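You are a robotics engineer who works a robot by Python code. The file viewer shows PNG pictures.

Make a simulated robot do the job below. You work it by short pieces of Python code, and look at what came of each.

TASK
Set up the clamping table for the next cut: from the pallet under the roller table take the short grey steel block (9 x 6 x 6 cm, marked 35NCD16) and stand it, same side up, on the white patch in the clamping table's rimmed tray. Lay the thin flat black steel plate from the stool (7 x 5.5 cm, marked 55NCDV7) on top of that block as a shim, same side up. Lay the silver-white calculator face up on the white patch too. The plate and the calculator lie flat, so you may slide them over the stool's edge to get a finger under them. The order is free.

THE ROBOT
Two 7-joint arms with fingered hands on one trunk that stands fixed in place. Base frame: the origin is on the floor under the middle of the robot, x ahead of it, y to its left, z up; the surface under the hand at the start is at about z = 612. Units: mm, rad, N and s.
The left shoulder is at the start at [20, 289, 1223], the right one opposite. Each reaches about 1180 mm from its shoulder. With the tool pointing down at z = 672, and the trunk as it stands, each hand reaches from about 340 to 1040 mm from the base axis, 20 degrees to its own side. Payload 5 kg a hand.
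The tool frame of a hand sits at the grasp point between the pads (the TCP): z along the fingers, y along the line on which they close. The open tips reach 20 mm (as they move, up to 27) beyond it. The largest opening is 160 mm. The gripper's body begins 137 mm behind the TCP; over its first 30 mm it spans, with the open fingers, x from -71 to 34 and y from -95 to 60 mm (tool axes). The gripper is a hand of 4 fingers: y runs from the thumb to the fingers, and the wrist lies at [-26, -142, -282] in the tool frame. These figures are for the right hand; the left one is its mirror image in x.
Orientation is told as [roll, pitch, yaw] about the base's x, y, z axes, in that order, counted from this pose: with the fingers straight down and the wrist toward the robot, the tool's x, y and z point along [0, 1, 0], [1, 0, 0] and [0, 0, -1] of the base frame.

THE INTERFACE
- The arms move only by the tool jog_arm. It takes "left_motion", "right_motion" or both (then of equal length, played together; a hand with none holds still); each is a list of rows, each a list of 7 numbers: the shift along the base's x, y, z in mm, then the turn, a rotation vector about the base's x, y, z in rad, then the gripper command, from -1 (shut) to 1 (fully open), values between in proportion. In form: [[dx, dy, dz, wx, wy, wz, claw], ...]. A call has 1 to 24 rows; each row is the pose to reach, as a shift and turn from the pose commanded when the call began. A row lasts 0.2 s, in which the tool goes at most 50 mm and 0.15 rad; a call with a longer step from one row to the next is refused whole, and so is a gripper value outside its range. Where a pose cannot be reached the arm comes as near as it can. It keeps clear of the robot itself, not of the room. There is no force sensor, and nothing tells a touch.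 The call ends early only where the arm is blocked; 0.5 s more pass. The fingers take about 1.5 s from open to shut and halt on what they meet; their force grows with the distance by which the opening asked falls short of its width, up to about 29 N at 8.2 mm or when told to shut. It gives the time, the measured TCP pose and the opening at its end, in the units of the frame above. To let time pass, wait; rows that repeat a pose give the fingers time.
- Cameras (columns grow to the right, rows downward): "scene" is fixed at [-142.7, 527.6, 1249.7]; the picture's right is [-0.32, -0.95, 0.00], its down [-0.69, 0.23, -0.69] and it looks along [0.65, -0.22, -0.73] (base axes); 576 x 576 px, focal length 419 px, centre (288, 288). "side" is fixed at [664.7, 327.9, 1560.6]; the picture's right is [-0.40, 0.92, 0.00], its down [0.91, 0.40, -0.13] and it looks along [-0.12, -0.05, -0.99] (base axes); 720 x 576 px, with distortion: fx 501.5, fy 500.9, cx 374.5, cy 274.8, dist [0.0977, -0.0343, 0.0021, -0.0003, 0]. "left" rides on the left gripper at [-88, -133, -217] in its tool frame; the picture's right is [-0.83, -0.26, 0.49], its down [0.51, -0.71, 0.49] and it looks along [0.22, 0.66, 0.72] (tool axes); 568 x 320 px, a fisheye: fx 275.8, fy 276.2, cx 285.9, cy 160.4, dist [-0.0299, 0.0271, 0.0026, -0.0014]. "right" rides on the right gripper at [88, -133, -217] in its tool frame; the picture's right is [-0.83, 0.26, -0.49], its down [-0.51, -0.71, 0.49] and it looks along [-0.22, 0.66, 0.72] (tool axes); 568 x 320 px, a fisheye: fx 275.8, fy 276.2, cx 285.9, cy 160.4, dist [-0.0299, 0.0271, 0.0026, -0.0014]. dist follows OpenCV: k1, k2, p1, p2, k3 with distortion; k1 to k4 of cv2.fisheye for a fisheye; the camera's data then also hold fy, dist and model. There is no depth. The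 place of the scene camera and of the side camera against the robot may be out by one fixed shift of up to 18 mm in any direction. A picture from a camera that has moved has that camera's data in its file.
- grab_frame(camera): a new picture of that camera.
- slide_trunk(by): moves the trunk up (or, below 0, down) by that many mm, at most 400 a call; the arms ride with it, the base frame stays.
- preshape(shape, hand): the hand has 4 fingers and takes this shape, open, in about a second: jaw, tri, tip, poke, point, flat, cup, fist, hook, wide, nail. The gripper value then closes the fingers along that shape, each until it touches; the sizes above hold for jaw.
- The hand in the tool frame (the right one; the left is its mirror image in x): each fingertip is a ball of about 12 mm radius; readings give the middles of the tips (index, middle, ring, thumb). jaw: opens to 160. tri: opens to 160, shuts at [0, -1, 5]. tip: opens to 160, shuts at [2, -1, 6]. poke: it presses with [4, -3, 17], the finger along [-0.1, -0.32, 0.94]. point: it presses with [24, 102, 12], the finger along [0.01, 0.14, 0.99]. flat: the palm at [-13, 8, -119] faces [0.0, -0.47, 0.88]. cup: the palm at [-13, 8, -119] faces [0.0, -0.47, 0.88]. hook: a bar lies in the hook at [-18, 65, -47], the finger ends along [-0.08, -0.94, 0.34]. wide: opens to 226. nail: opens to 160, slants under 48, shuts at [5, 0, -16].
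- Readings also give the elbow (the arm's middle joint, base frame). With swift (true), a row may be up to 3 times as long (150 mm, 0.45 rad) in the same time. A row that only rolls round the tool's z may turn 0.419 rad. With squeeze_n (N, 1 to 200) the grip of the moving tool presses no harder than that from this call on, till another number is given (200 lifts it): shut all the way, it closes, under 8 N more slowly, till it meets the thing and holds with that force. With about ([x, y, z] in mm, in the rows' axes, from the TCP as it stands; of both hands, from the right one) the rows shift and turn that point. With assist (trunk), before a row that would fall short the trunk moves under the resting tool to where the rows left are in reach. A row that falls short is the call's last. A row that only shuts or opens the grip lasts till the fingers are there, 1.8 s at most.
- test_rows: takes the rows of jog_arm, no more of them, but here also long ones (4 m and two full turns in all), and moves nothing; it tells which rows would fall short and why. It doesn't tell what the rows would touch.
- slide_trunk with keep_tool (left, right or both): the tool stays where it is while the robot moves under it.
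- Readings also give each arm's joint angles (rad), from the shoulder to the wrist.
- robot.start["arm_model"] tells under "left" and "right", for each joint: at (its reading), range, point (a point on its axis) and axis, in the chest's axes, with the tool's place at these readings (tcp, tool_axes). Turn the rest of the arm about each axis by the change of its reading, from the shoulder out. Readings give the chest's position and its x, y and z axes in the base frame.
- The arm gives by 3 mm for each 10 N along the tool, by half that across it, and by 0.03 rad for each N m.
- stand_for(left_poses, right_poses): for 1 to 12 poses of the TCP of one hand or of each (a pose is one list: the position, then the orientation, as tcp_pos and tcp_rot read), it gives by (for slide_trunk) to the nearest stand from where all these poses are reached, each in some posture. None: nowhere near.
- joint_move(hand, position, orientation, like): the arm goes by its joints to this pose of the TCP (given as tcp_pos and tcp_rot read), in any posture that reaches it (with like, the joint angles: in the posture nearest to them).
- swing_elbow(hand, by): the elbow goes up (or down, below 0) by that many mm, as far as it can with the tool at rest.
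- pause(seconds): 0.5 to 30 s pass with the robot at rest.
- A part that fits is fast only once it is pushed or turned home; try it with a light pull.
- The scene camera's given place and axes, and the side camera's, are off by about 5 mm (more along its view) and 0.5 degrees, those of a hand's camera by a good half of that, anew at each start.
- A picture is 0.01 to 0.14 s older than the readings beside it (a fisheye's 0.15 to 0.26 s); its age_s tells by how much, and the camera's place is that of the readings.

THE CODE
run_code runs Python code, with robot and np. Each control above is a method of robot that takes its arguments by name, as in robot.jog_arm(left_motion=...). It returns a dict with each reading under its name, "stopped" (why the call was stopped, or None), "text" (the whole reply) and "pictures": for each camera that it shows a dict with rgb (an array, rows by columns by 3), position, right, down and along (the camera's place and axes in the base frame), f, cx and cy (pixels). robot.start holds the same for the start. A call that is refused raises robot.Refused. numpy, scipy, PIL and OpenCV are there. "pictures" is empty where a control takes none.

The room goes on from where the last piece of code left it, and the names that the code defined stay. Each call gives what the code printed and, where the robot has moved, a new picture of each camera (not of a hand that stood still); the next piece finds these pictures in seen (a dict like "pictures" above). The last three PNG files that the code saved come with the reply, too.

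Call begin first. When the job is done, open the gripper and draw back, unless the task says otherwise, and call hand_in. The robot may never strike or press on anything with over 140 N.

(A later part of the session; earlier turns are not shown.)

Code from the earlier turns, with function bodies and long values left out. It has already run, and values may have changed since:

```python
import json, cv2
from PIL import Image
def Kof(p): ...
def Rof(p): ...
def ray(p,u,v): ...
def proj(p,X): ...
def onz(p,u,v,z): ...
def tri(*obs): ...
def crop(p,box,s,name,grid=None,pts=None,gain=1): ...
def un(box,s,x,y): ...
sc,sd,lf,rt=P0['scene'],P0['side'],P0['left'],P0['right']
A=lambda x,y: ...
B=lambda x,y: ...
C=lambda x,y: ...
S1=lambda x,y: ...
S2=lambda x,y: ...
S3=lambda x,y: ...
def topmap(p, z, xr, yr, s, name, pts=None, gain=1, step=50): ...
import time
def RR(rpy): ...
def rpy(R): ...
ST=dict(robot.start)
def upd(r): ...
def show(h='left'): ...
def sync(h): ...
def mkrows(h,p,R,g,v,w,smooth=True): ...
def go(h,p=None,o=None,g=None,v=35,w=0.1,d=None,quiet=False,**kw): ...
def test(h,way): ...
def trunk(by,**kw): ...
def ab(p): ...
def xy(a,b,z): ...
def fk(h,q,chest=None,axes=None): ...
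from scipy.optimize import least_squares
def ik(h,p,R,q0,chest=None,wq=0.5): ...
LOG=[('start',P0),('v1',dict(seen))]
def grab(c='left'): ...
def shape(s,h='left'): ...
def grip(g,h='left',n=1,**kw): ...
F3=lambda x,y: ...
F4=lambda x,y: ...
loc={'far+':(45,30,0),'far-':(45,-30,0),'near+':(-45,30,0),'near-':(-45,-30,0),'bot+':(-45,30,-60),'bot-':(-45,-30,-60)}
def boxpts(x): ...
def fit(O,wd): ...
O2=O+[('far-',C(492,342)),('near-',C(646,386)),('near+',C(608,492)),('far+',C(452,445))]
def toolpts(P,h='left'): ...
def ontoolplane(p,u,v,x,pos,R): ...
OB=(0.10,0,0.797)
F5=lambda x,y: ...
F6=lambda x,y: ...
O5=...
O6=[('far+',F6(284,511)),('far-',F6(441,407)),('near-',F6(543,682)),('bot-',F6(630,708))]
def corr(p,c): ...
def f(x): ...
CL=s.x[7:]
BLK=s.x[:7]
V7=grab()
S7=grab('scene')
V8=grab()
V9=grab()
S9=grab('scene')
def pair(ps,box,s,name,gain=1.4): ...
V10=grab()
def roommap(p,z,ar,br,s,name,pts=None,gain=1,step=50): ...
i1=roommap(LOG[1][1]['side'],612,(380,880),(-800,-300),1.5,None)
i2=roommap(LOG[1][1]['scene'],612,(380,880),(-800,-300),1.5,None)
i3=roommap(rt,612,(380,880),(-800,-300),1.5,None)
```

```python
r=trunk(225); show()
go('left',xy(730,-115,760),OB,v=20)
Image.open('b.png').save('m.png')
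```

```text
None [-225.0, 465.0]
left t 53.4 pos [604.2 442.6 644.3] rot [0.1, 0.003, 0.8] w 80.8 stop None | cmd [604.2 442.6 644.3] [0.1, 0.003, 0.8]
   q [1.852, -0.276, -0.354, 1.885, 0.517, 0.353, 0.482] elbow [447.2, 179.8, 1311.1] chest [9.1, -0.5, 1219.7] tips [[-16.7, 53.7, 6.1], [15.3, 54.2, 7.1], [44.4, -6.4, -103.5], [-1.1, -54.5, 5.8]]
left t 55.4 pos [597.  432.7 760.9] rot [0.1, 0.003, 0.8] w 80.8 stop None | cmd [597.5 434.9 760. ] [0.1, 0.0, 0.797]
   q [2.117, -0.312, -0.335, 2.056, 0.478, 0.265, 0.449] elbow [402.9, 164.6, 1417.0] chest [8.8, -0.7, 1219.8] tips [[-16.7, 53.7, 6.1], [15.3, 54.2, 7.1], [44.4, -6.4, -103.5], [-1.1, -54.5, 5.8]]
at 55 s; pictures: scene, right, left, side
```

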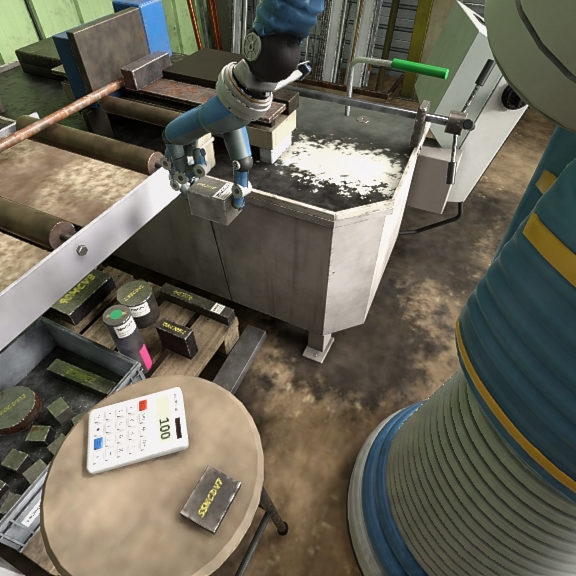

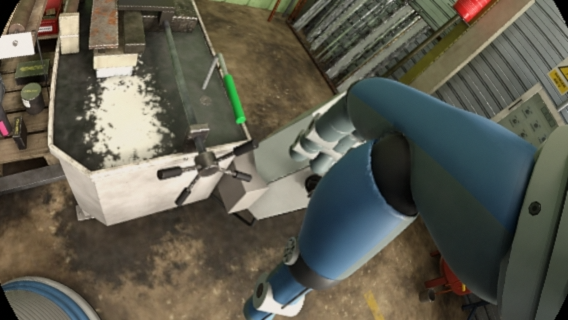

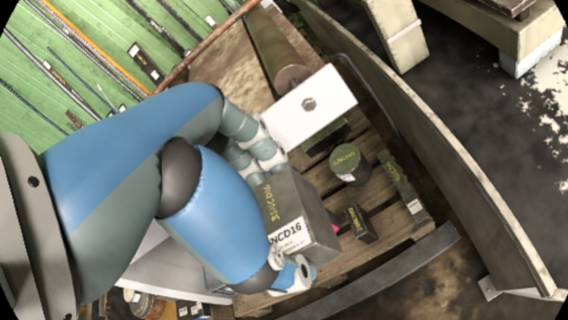

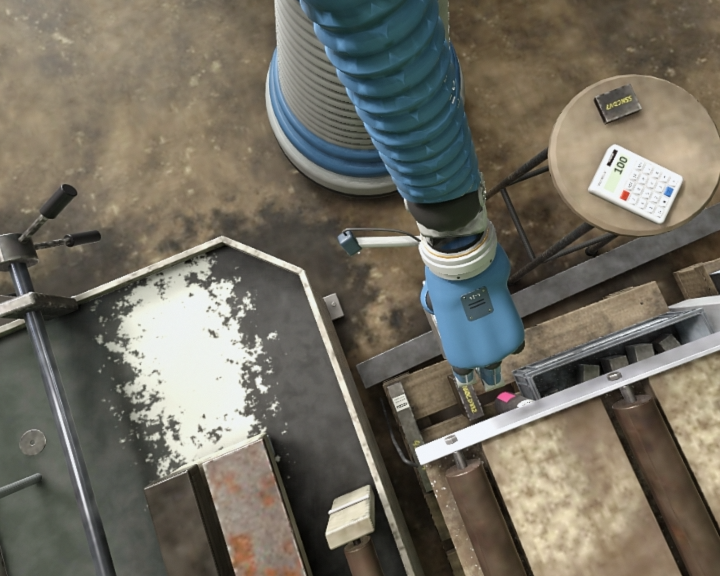

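View /workdir/runs/start0/m.png

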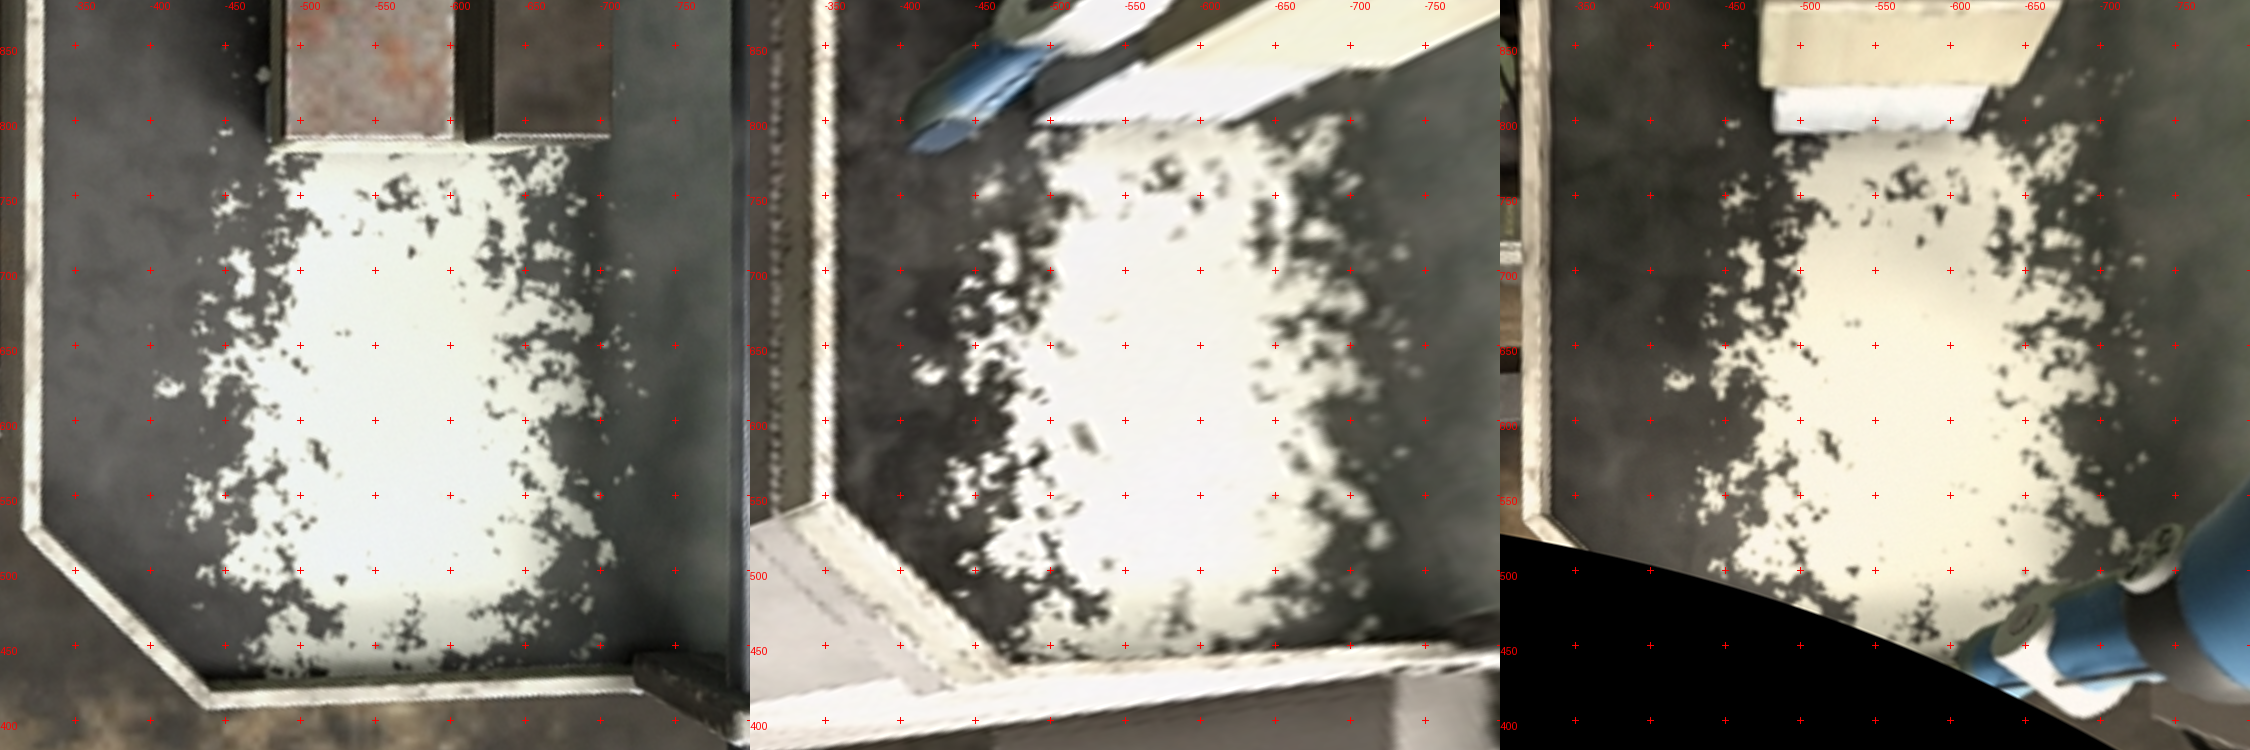

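```python
OP=(0.10,0,-0.785)
test('left',[(xy(650,-280,770),(0.1,0,0.1)),(xy(660,-565,760),OP),(xy(668,-565,655),OP)])
go('left',xy(650,-280,770),(0.1,0,0.1),v=22,w=0.07)
time.sleep(0.4); T1=grab()
go('left',xy(660,-565,750),OP,v=22,w=0.07)
time.sleep(0.4); T2=grab()
i1=roommap(corr(T1,CL),612,(380,880),(-800,-300),1.5,None); i2=roommap(corr(T2,CL),612,(380,880),(-800,-300),1.5,None)
Image.fromarray(np.hstack([np.array(i) for i in (i1,i2)])).save('a.png')
```

```text
every row is in reach
left fingertips at the last pose, as now bent (base frame): [[899.0, 23.0, 648.0], [921.0, 45.0, 650.0], [891.0, 102.0, 762.0], [832.0, 111.0, 650.0]]
left t 59.0 pos [657.6 261.4 769.7] rot [0.096, 0.0, 0.096] w 80.8 stop None | cmd [657.6 261.6 770. ] [0.1, 0.0, 0.1]
   q [2.19, -0.232, -0.068, 2.019, 0.161, 0.452, 0.11] elbow [396.0, 185.9, 1453.1] chest [8.9, -2.1, 1226.4] tips [[-16.7, 53.7, 6.1], [15.3, 54.2, 7.1], [44.4, -6.4, -103.5], [-1.1, -54.5, 5.8]]
left t 62.7 pos [866.8  68.5 749.6] rot [0.098, 0.0, -0.784] w 80.7 stop None | cmd [866.2  67.2 750. ] [0.1, 0.0, -0.785]
   q [1.773, 0.129, 0.557, 1.115, -0.565, -0.213, -0.443] elbow [463.3, 330.7, 1287.2] chest [11.4, -2.7, 1226.9] tips [[-16.7, 53.7, 6.1], [15.3, 54.2, 7.1], [44.4, -6.4, -103.5], [-1.1, -54.5, 5.8]]
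at 63 s; pictures: scene, left, side, a.png
```

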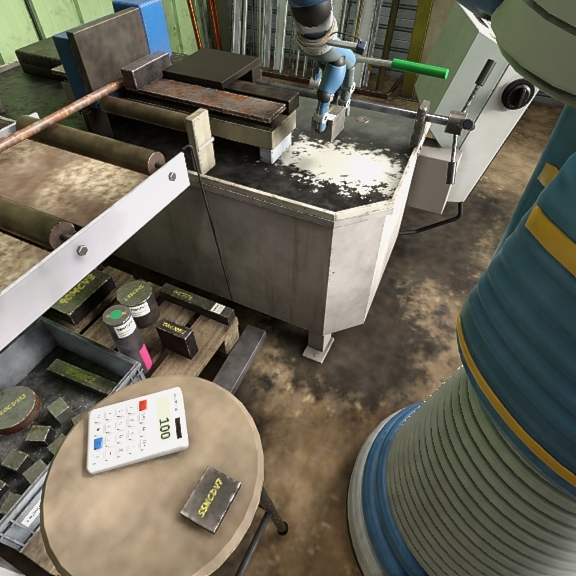

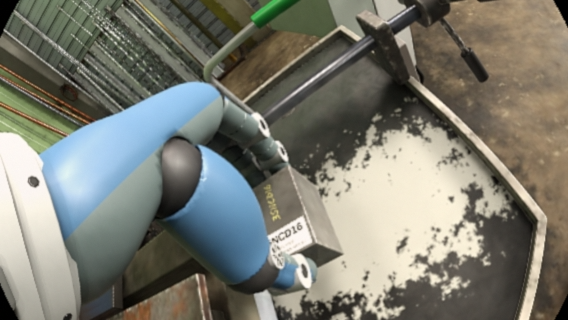

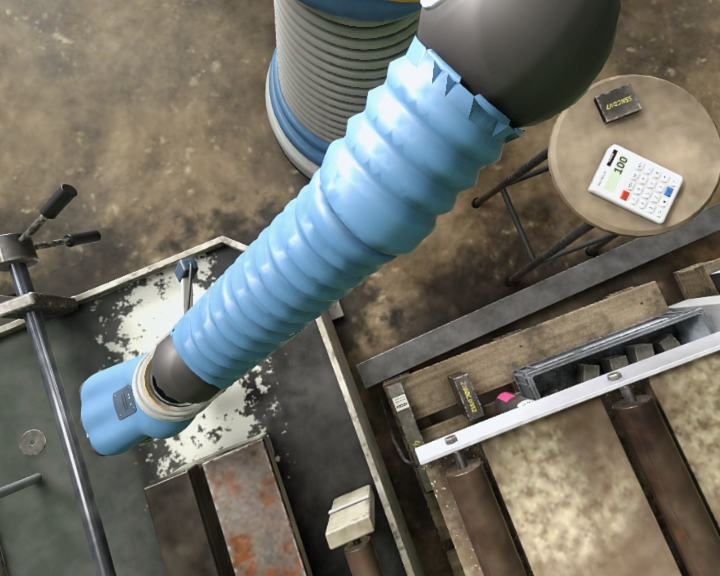

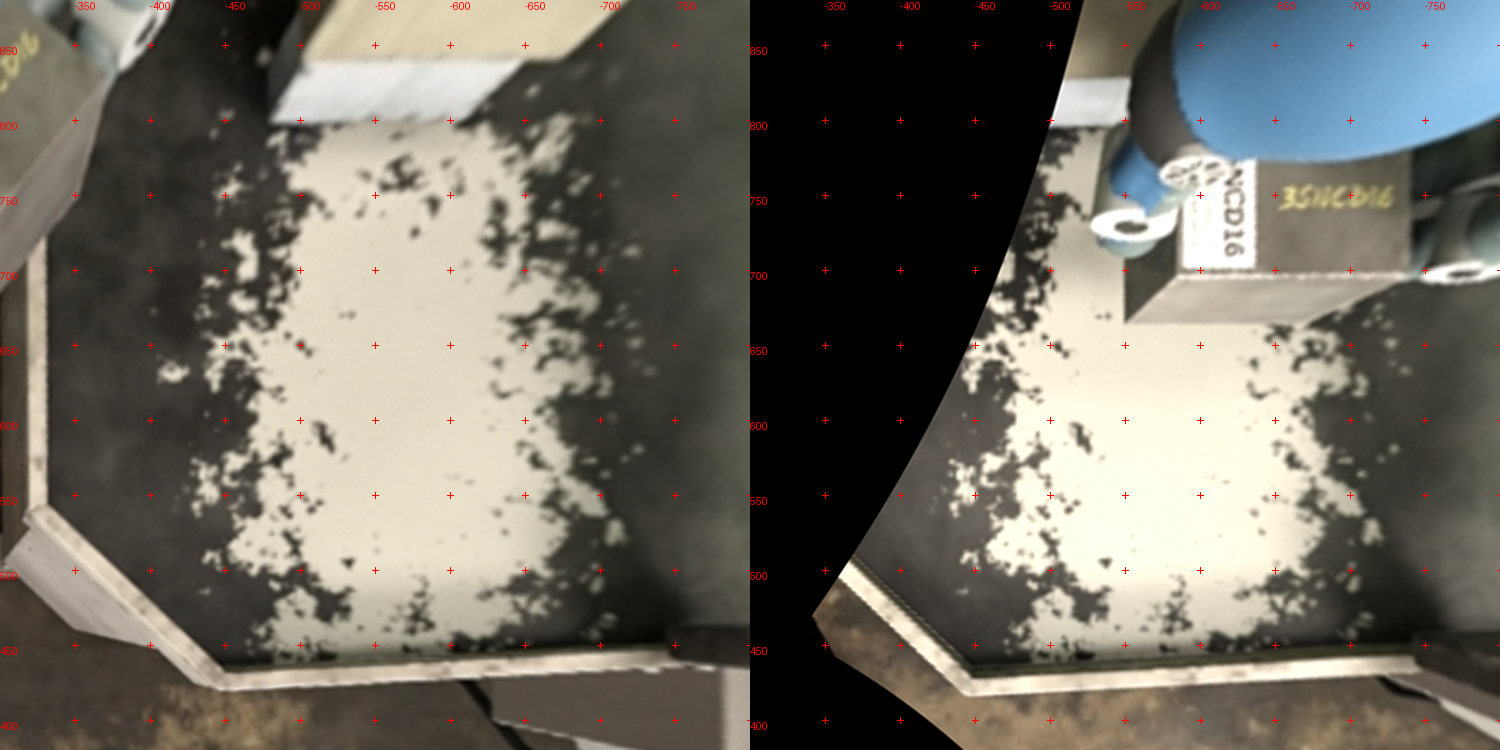

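```python
go('left',xy(676,-572,675),OP,v=12)
ims=[]
for z in (666,661,658,655,652):
    go('left',xy(676,-572,z),OP,v=4,quiet=True)
    print(z,ab(ST['left_tcp_pos']),ST['left_tcp_rot'],ST['left_grip_width'],ST['chest position'],ST['left_fingertips'])
    time.sleep(0.3); ims.append(grab())
    if ST['left_tcp_pos'][2]-z>2.0: break
pair([ims[0],ims[-2],ims[-1]],(260,150,380,300),4,'a.png',gain=1)
crop(grab('scene'),(270,90,390,200),8,'b.png',grid=20)
```

```text
left t 66.0 pos [882.6  71.6 674.5] rot [0.098, -0.002, -0.783] w 80.7 stop None | cmd [882.5  73.5 675. ] [0.1, 0.0, -0.785]
   q [1.585, 0.12, 0.642, 0.911, -0.572, -0.248, -0.553] elbow [470.4, 325.0, 1206.6] chest [11.6, -2.9, 1226.8] tips [[-16.7, 53.7, 6.1], [15.3, 54.2, 7.1], [44.4, -6.4, -103.5], [-1.1, -54.5, 5.8]]
666 [ 675.2 -572.   666.5] [0.096, 0.002, -0.784] 80.7 [11.7, -2.8, 1226.8] [[-16.7, 53.7, 6.1], [15.3, 54.2, 7.1], [44.4, -6.4, -103.5], [-1.1, -54.5, 5.8]]
661 [ 675.3 -570.8  660.8] [0.096, 0.002, -0.784] 80.7 [11.7, -2.8, 1226.8] [[-16.7, 53.7, 6.1], [15.3, 54.2, 7.1], [44.4, -6.4, -103.5], [-1.1, -54.5, 5.8]]
658 [ 674.9 -572.7  660.4] [0.096, 0.002, -0.784] 80.7 [11.5, -2.8, 1226.9] [[-16.7, 53.7, 6.1], [15.3, 54.2, 7.1], [44.4, -6.4, -103.5], [-1.1, -54.5, 5.8]]
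at 69 s; pictures: scene, left, side, a.png, b.png
```

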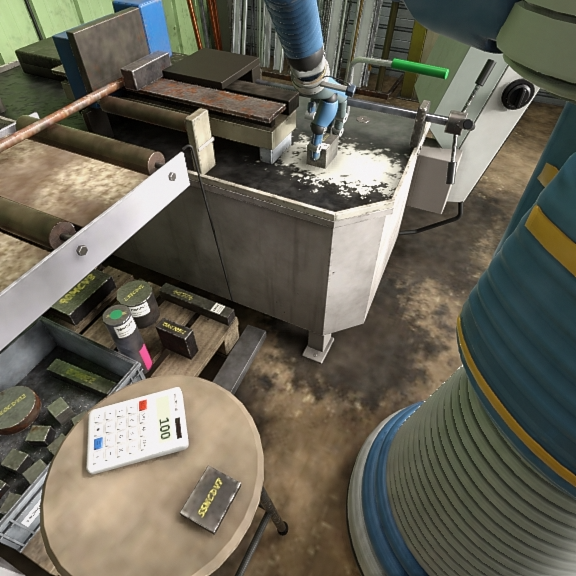

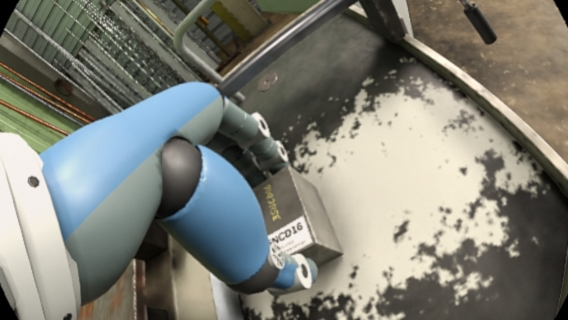

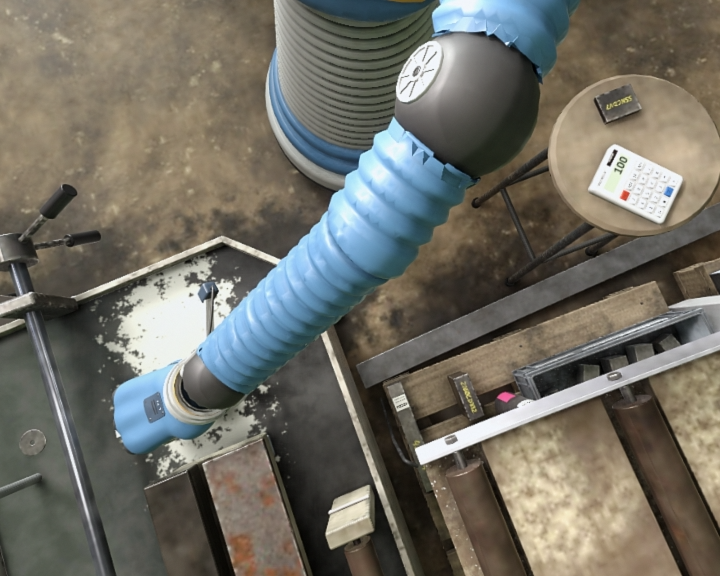

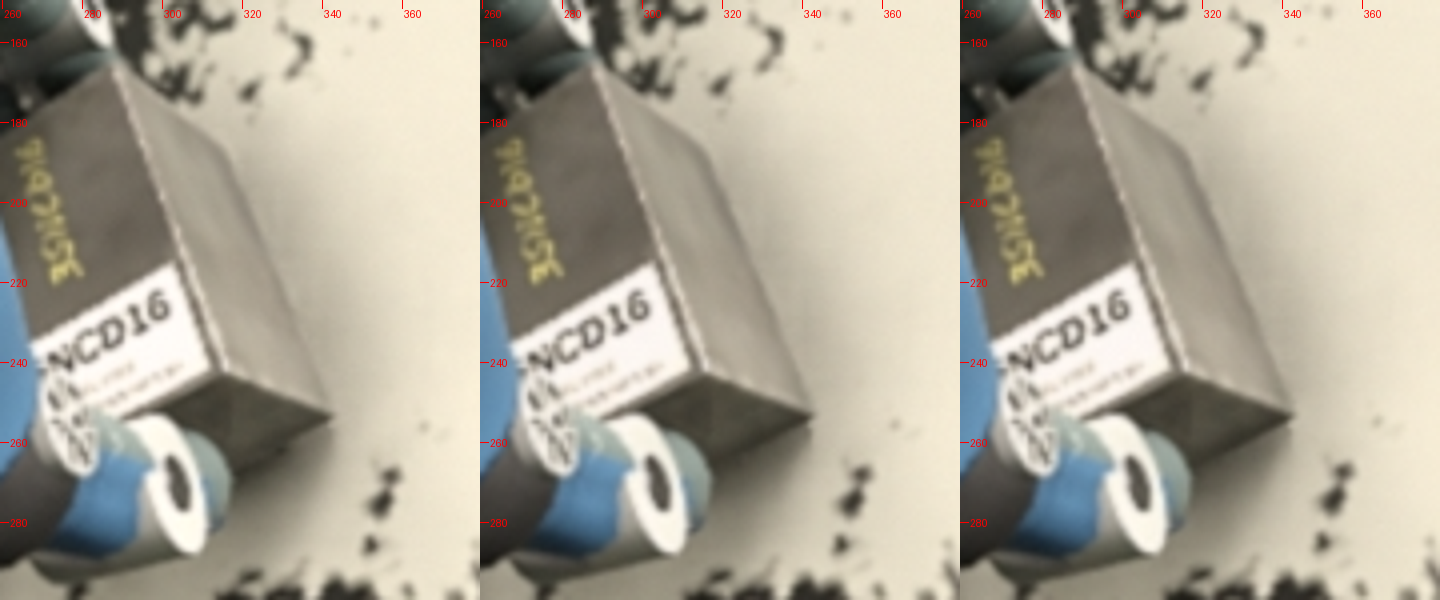

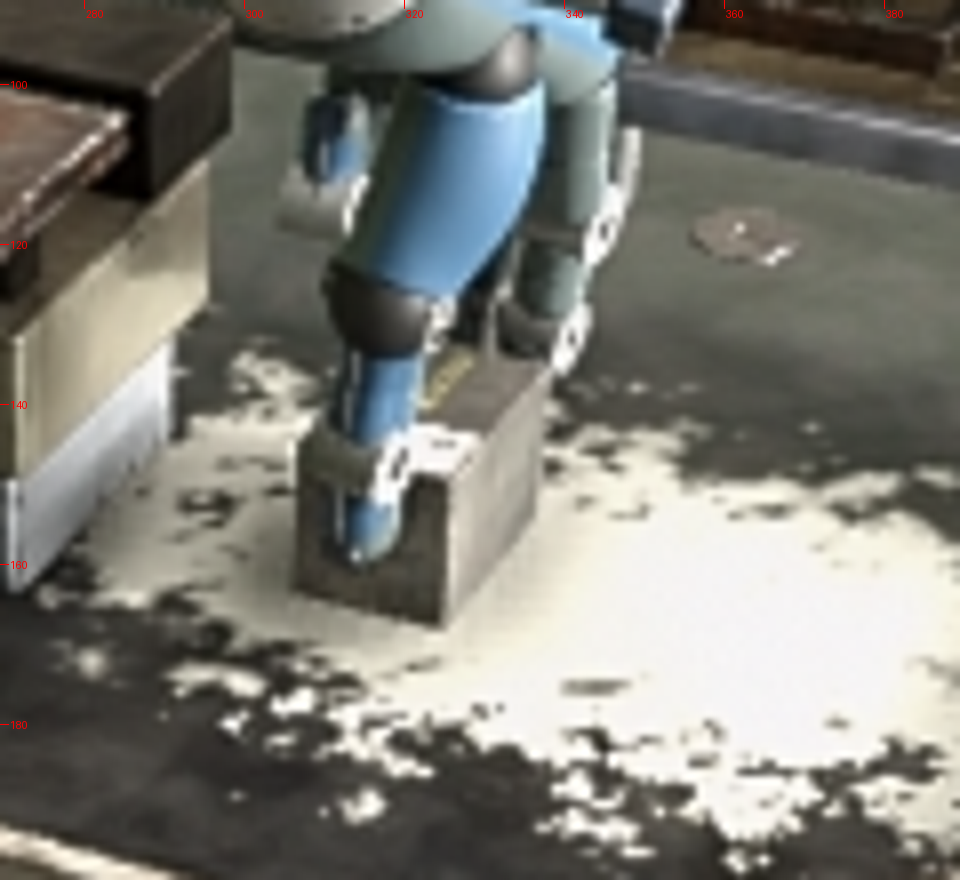

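```python
go('left',xy(676,-572,655),OP,v=4)
print(ab(ST['left_tcp_pos']))
```

```text
left t 69.1 pos [882.1  72.3 660.1] rot [0.096, 0.002, -0.784] w 80.7 stop None | cmd [882.5  73.5 655. ] [0.1, 0.0, -0.785]
   q [1.545, 0.113, 0.661, 0.862, -0.572, -0.265, -0.579] elbow [466.0, 320.4, 1190.4] chest [10.0, -2.2, 1226.1] tips [[-16.7, 53.7, 6.1], [15.3, 54.2, 7.1], [44.4, -6.4, -103.5], [-1.1, -54.5, 5.8]]
[ 674.9 -572.6  660.1]
at 69 s; pictures: scene, side
```

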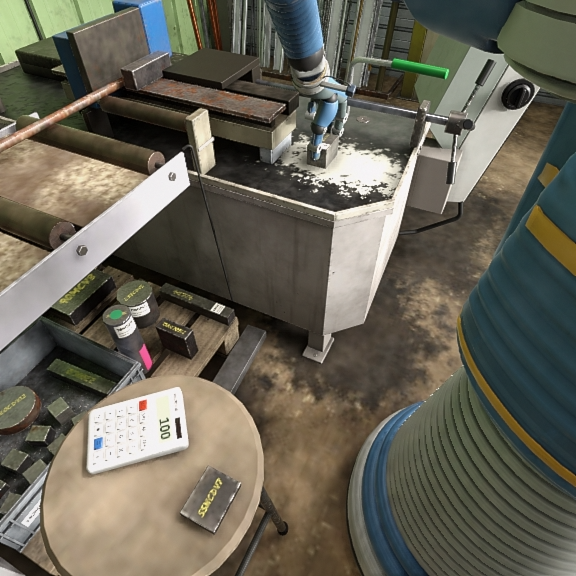

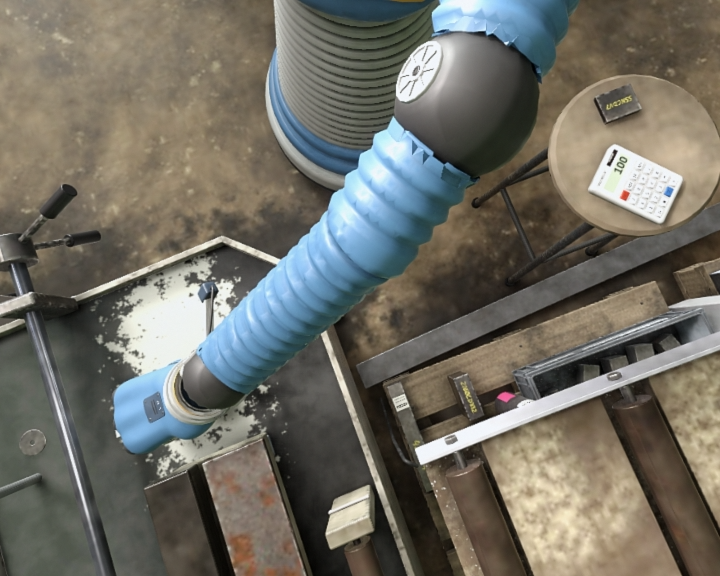

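```python
go('left',xy(675,-572,658),OP,v=4,quiet=True)
grip(0.15); grip(0.5,n=2)
go('left',xy(672,-572,720),OP,v=15); time.sleep(0.4); K1=grab()
go('left',xy(672,-572,790),(0,0,-0.6),v=25); time.sleep(0.4); K2=grab()
go('left',xy(600,-400,800),(0,0,0.1),v=30); time.sleep(0.4); K3=grab()
for nm,K in zip('abc',(K1,K2,K3)):
    u,v=proj(K,xy(676,-572,645))[0]; u=int(u);v=int(min(v,260)); print(nm,(u-60,v-60)); crop(K,(u-60,v-60,u+60,v+60),7,nm+'.png',grid=20)
```

```text
g 0.15 w 91.6 [[-15.3, 57.8, 5.6], [15.1, 57.7, 6.8], [44.7, -11.5, -86.8], [0.0, -59.6, 4.1]] None
g 0.5 w 118.3 [[-15.4, 72.1, 5.9], [15.2, 72.1, 6.0], [44.7, -11.5, -86.8], [0.1, -74.2, 4.3]] None
left t 74.7 pos [879.1  69.6 719.5] rot [0.096, 0.0, -0.784] w 118.3 stop None | cmd [879.6  70.7 720. ] [0.1, 0.0, -0.785]
   q [1.679, 0.124, 0.606, 0.991, -0.555, -0.257, -0.513] elbow [467.2, 324.2, 1249.1] chest [8.7, -3.6, 1227.2] tips [[-15.4, 72.1, 5.9], [15.2, 72.1, 6.0], [44.7, -11.5, -86.8], [0.1, -74.2, 4.3]]
left t 76.1 pos [878.9  70.2 791.7] rot [-0.007, 0.0, -0.602] w 118.4 stop None | cmd [879.6  70.7 790. ] [0.0, 0.0, -0.6]
   q [1.826, 0.113, 0.518, 1.082, -0.454, -0.269, -0.304] elbow [459.8, 321.8, 1311.0] chest [8.6, -3.5, 1227.2] tips [[-15.4, 72.1, 5.9], [15.2, 72.1, 6.0], [44.7, -11.5, -86.8], [0.1, -74.2, 4.3]]
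left t 79.3 pos [705.9 139.4 799.3] rot [-0.003, 0.003, 0.099] w 118.4 stop None | cmd [707.1 141.4 800. ] [0.0, 0.0, 0.1]
   q [2.239, -0.375, 0.002, 1.866, 0.182, 0.26, 0.284] elbow [365.2, 127.3, 1453.9] chest [7.1, -3.6, 1221.5] tips [[-15.4, 72.1, 5.9], [15.2, 72.1, 6.0], [44.7, -11.5, -86.8], [0.1, -74.2, 4.3]]
a (254, 178)
b (271, 192)
c (282, 84)
at 79 s; pictures: scene, left, side, a.png, b.png, c.png
```

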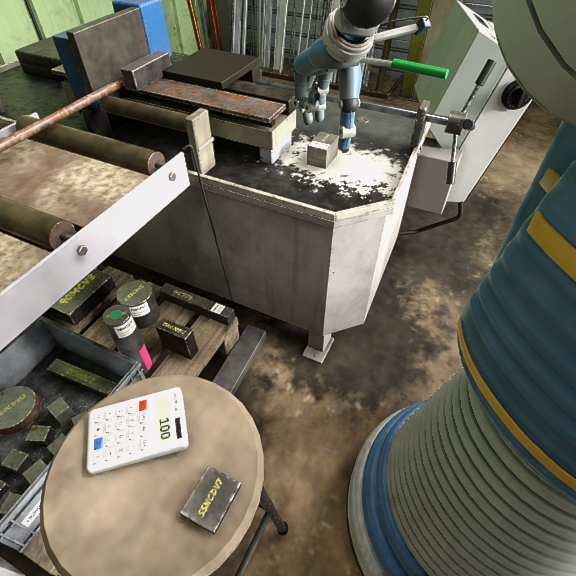

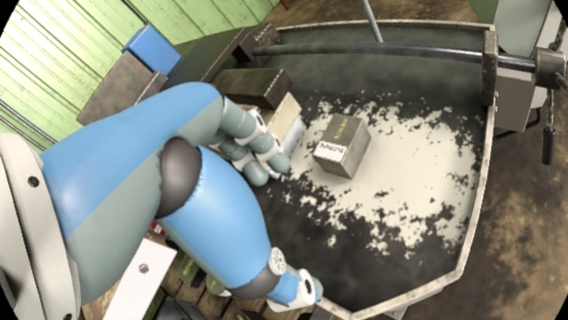

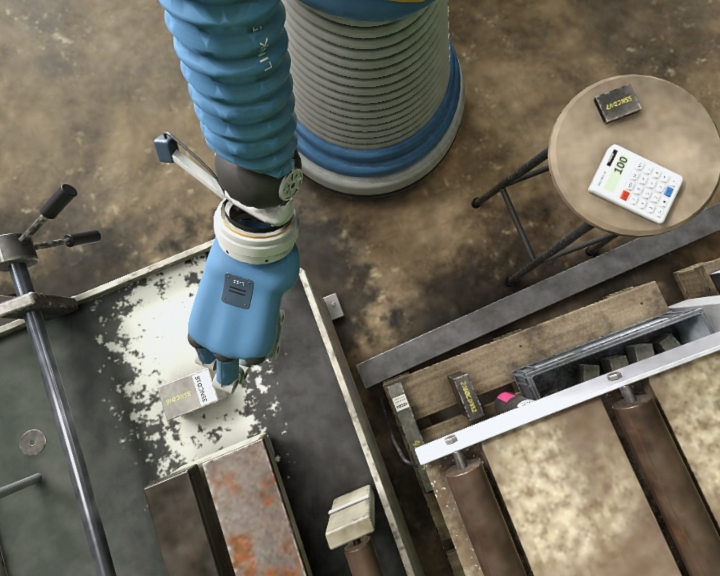

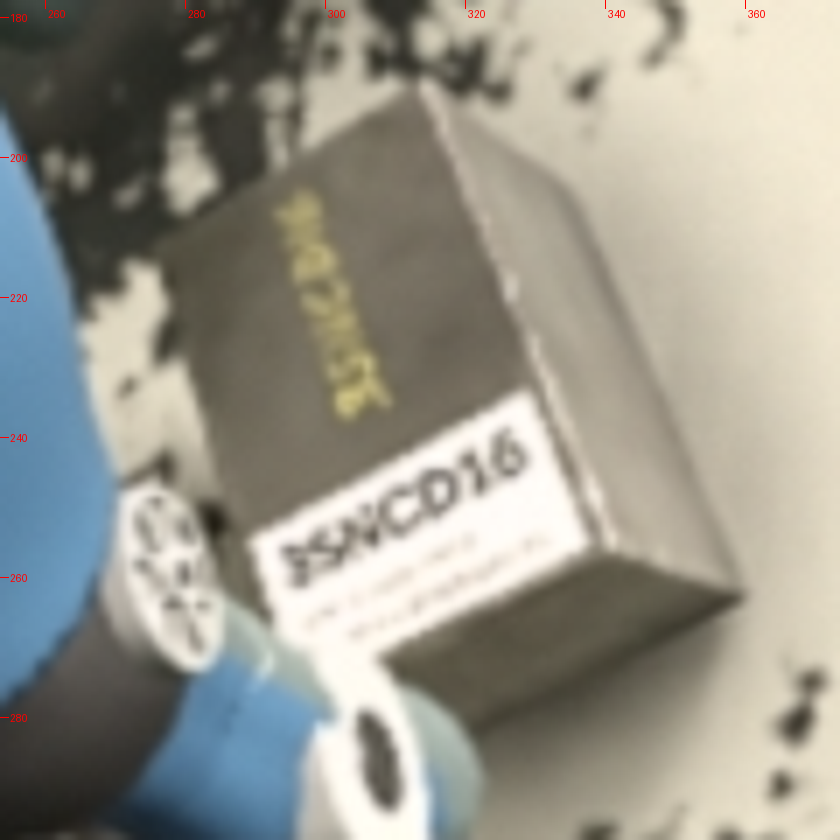

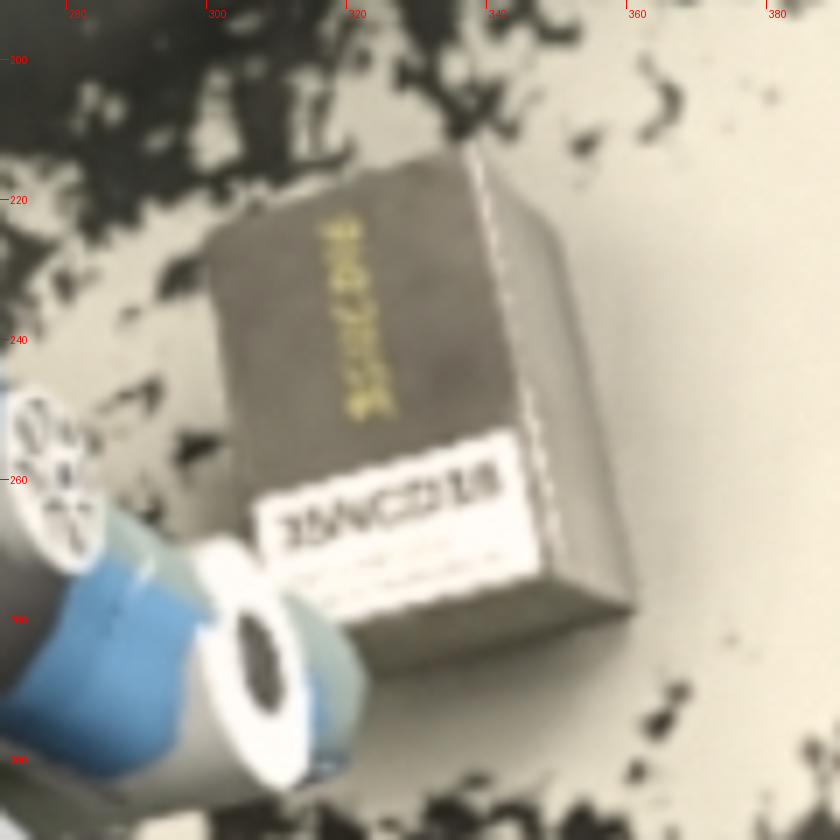

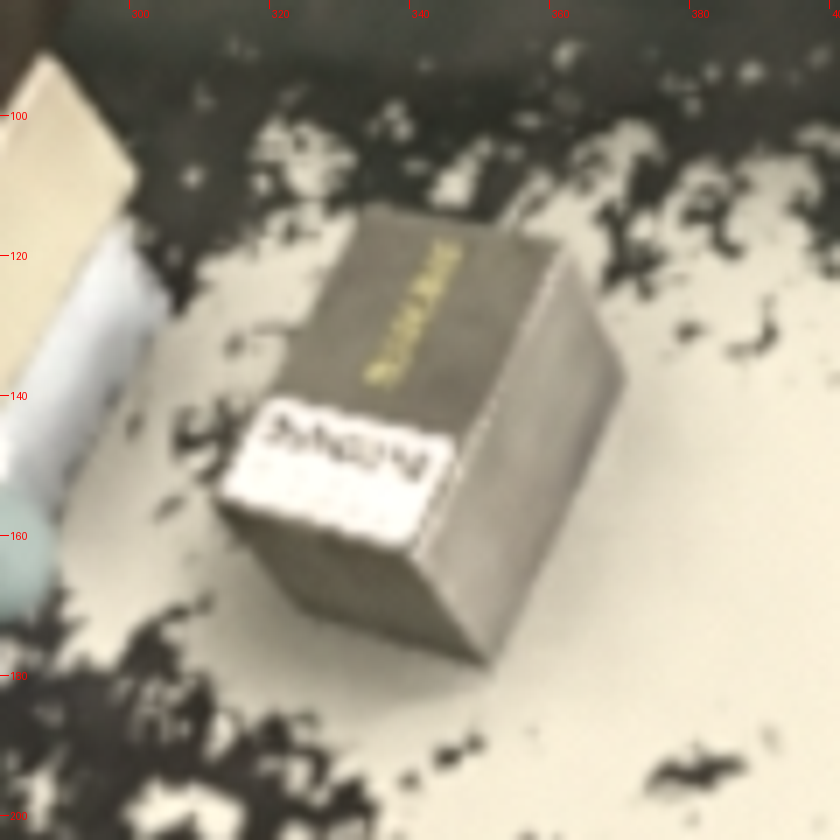

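```python
Ka=lambda x,y:(K1,*un((254,178),7,x,y)); Kb=lambda x,y:(K2,*un((271,192),7,x,y)); Kc=lambda x,y:(K3,*un((282,84),7,x,y))
loc['botfar-']=(45,-30,-60)
OK_=[('far-',Ka(421,82)),('near-',Ka(612,549)),('bot-',Ka(746,596)),('far+',Ka(153,249)),('botfar-',Ka(570,188)),
('far-',Kb(471,145)),('far+',Kb(203,235)),('near-',Kb(556,572)),('bot-',Kb(637,610)),('botfar-',Kb(556,232)),
('far-',Kc(566,241)),('far+',Kc(368,204)),('near+',Kc(216,499)),('near-',Kc(414,552)),('bot-',Kc(489,668)),('bot+',Kc(303,609)),('botfar-',Kc(627,378))]
def f(x):
    r=[]; P=boxpts(x[:7]); P2=boxpts(np.r_[x[13:17],x[4:7]])
    for k,(p,u,v) in O2+O5+O6: r+=list(proj(corr(p,x[7:13]),P[k])[0]-[u,v])
    for k,(p,u,v) in OK_: r+=list(proj(corr(p,x[7:13]),P2[k])[0]-[u,v])
    return np.r_[r,0.1*(x[4:7]-[90,60,60]),x[7:10]/0.006,x[10:13]/3,(x[15]-x[6]-612)/2]
s=least_squares(f,np.r_[BLK,CL,882,73,672,-.785]); print(ab(s.x[:3]),s.x[4:7],s.x[7:10]*1000,s.x[10:13],np.abs(s.fun).max(),ab(s.x[13:16]),s.x[16])
CL=s.x[7:13]; BL2=np.r_[s.x[13:17],s.x[4:7]]
for yw in (-0.785,0.8,2.36):
    print(yw,robot.stand_for(left_poses=[[77,572,645,0,0,yw]])['by'])
for yw in (0.2,1.57,-1.4):
    print(yw,robot.stand_for(left_poses=[[210,665,645,0,0,yw]])['by'])
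test('left',[((500,450,850),(0,0,0.2)),((200,620,850),(0,0,0.3)),((77,572,800),(0,0,0.8)),((77,572,645),(0,0,0.8))])
```

```text
[ 950.1 -146.4  201.9] [88.  58.3 57.3] [-6.6  2.2 -5.2] [-0.9  0.8 -0.5] 2.033533621283908 [ 676.9 -570.   668.1] -0.7780069694508667
-0.785 0.0
0.8 0.0
2.36 0.0
0.2 0.0
1.57 0.0
-1.4 0.0
left hand would fall short: row 2, 3, 4 (row 2: joint 4 at its end (1 is at the shoulder); short by 247.0 mm and 0.07 rad; another posture of the arm reaches the last pose; with assist the robot looks for a place from which the rows are in reach)
left fingertips at the last pose, as now bent (base frame): [[138.0, 612.0, 639.0], [116.0, 633.0, 639.0], [37.0, 595.0, 732.0], [25.0, 518.0, 641.0]]
at 79 s; pictures: scene, side
```

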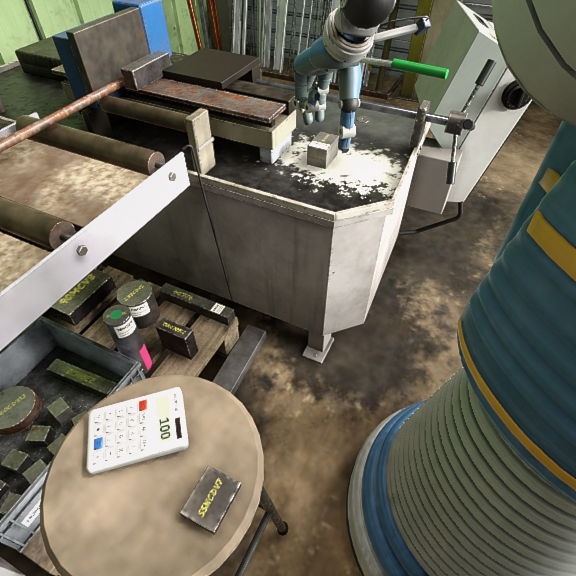

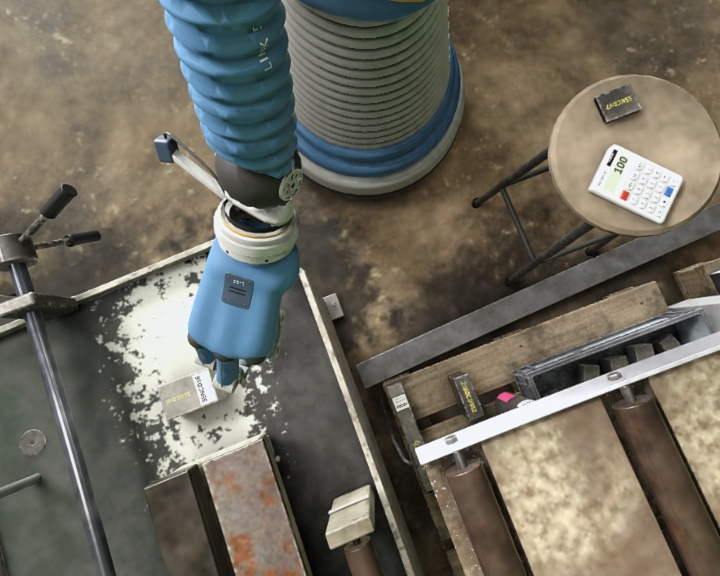

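```python
trunk(200); show()
test('left',[((500,450,830),(0,0,0.2)),((200,620,780),(0,0,0.3)),((77,572,780),(0,0,0.8)),((77,572,645),(0,0,0.8))])
test('left',[((500,450,830),(0,0,0.2)),((200,620,780),(0,0,-0.3)),((77,572,780),(0,0,-0.78)),((77,572,645),(0,0,-0.78))])
test('left',[((500,450,830),(0,0,0.8)),((200,620,780),(0,0,1.6)),((77,572,780),(0,0,2.36)),((77,572,645),(0,0,2.36))])
```

```text
None [-425.0, 265.0]
left t 82.4 pos [706.7 139.9 998.6] rot [-0.003, 0.003, 0.099] w 118.4 stop None | cmd [706.7 139.9 998.6] [-0.003, 0.003, 0.099]
   q [2.241, -0.38, -0.002, 1.869, 0.164, 0.262, 0.305] elbow [365.7, 124.9, 1655.1] chest [9.1, -2.8, 1422.9] tips [[-15.4, 72.1, 5.9], [15.2, 72.1, 6.0], [44.7, -11.5, -86.8], [0.1, -74.2, 4.3]]
every row is in reach
left fingertips at the last pose, as now bent (base frame): [[138.0, 614.0, 641.0], [116.0, 634.0, 641.0], [37.0, 595.0, 733.0], [25.0, 519.0, 642.0]]
every row is in reach
left fingertips at the last pose, as now bent (base frame): [[118.0, 511.0, 641.0], [139.0, 532.0, 641.0], [100.0, 612.0, 733.0], [24.0, 624.0, 642.0]]
every row is in reach
left fingertips at the last pose, as now bent (base frame): [[36.0, 634.0, 641.0], [15.0, 612.0, 641.0], [53.0, 532.0, 733.0], [130.0, 520.0, 642.0]]
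at 82 s; pictures: scene, right, left, side
```

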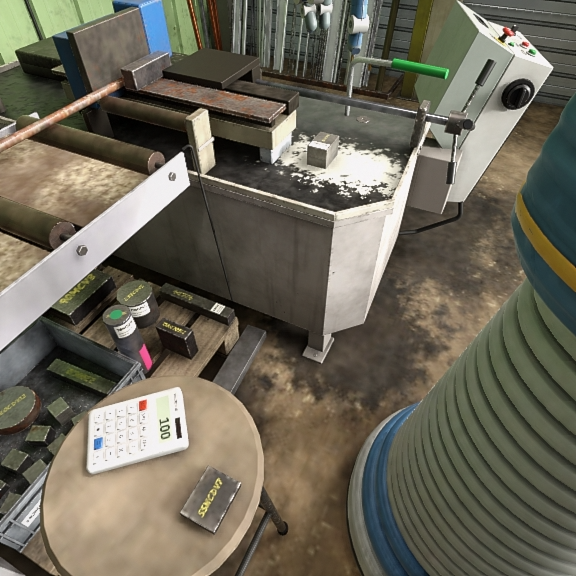

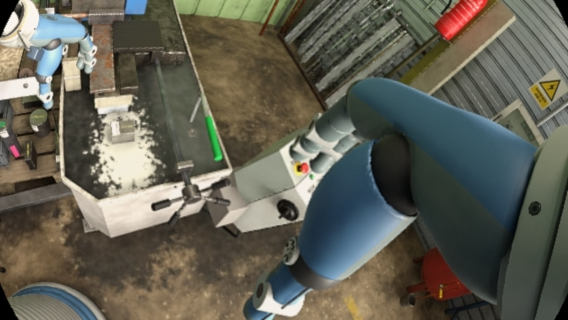

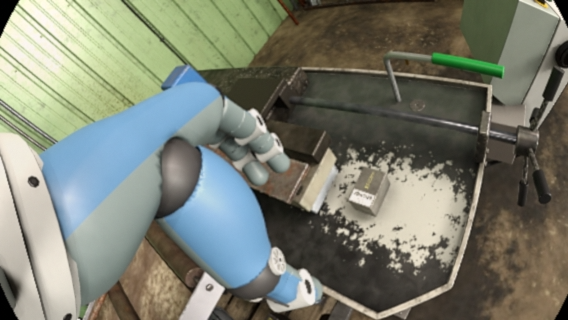

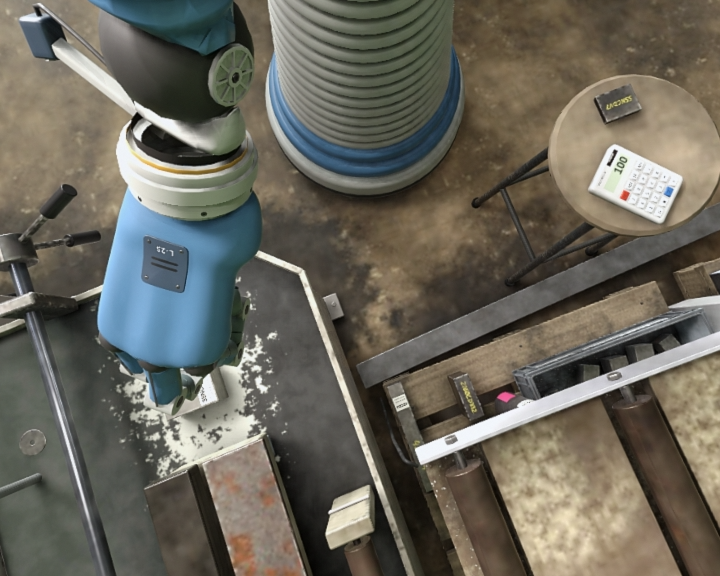

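```python
go('left',(600,250,830),(0,0,0.2))
go('left',(450,480,800),(0,0,0.3))
go('left',(200,700,760),(0,0,0.3)); time.sleep(0.4); W1=grab()
go('left',(80,640,740),(0,0,0.8)); time.sleep(0.4); W2=grab()
crop(W1,(200,100,480,320),4,'a.png',grid=20); crop(W2,(200,100,480,320),4,'b.png',grid=20)
```

```text
left t 84.7 pos [600.4 249.5 832.4] rot [0.002, -0.004, 0.201] w 118.4 stop None | cmd [600. 250. 830.] [0.0, 0.0, 0.2]
   q [1.894, -0.094, 0.026, 1.991, 0.257, 0.752, 0.054] elbow [451.4, 247.9, 1529.7] chest [8.5, -3.1, 1421.9] tips [[-15.4, 72.1, 5.9], [15.2, 72.1, 6.0], [44.7, -11.5, -86.8], [0.1, -74.2, 4.3]]
left t 87.2 pos [449.9 482.  801.4] rot [-0.001, -0.003, 0.303] w 118.4 stop None | cmd [450. 480. 800.] [0.0, 0.0, 0.3]
   q [1.782, 0.347, -0.241, 2.15, -0.211, 1.051, 0.141] elbow [436.3, 449.9, 1475.5] chest [7.5, -0.3, 1421.5] tips [[-15.4, 72.1, 5.9], [15.2, 72.1, 6.0], [44.7, -11.5, -86.8], [0.1, -74.2, 4.3]]
left t 90.8 pos [198.7 700.8 761. ] rot [0.002, -0.001, 0.301] w 118.4 stop None | cmd [200. 700. 760.] [0.0, 0.0, 0.3]
   q [1.478, 0.827, -0.527, 1.93, -0.773, 1.342, 0.26] elbow [305.9, 628.6, 1364.1] chest [5.5, 0.8, 1423.7] tips [[-15.4, 72.1, 5.9], [15.2, 72.1, 6.0], [44.7, -11.5, -86.8], [0.1, -74.2, 4.3]]
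left t 92.8 pos [ 80.4 640.5 740.9] rot [0.001, -0.008, 0.8] w 118.4 stop None | cmd [ 80. 640. 740.] [0.0, 0.0, 0.8]
   q [1.243, 1.044, -0.18, 2.114, -0.473, 1.475, 0.206] elbow [218.6, 678.9, 1320.4] chest [3.6, 1.8, 1423.1] tips [[-15.4, 72.1, 5.9], [15.2, 72.1, 6.0], [44.7, -11.5, -86.8], [0.1, -74.2, 4.3]]
at 93 s; pictures: scene, left, side, a.png, b.png
```

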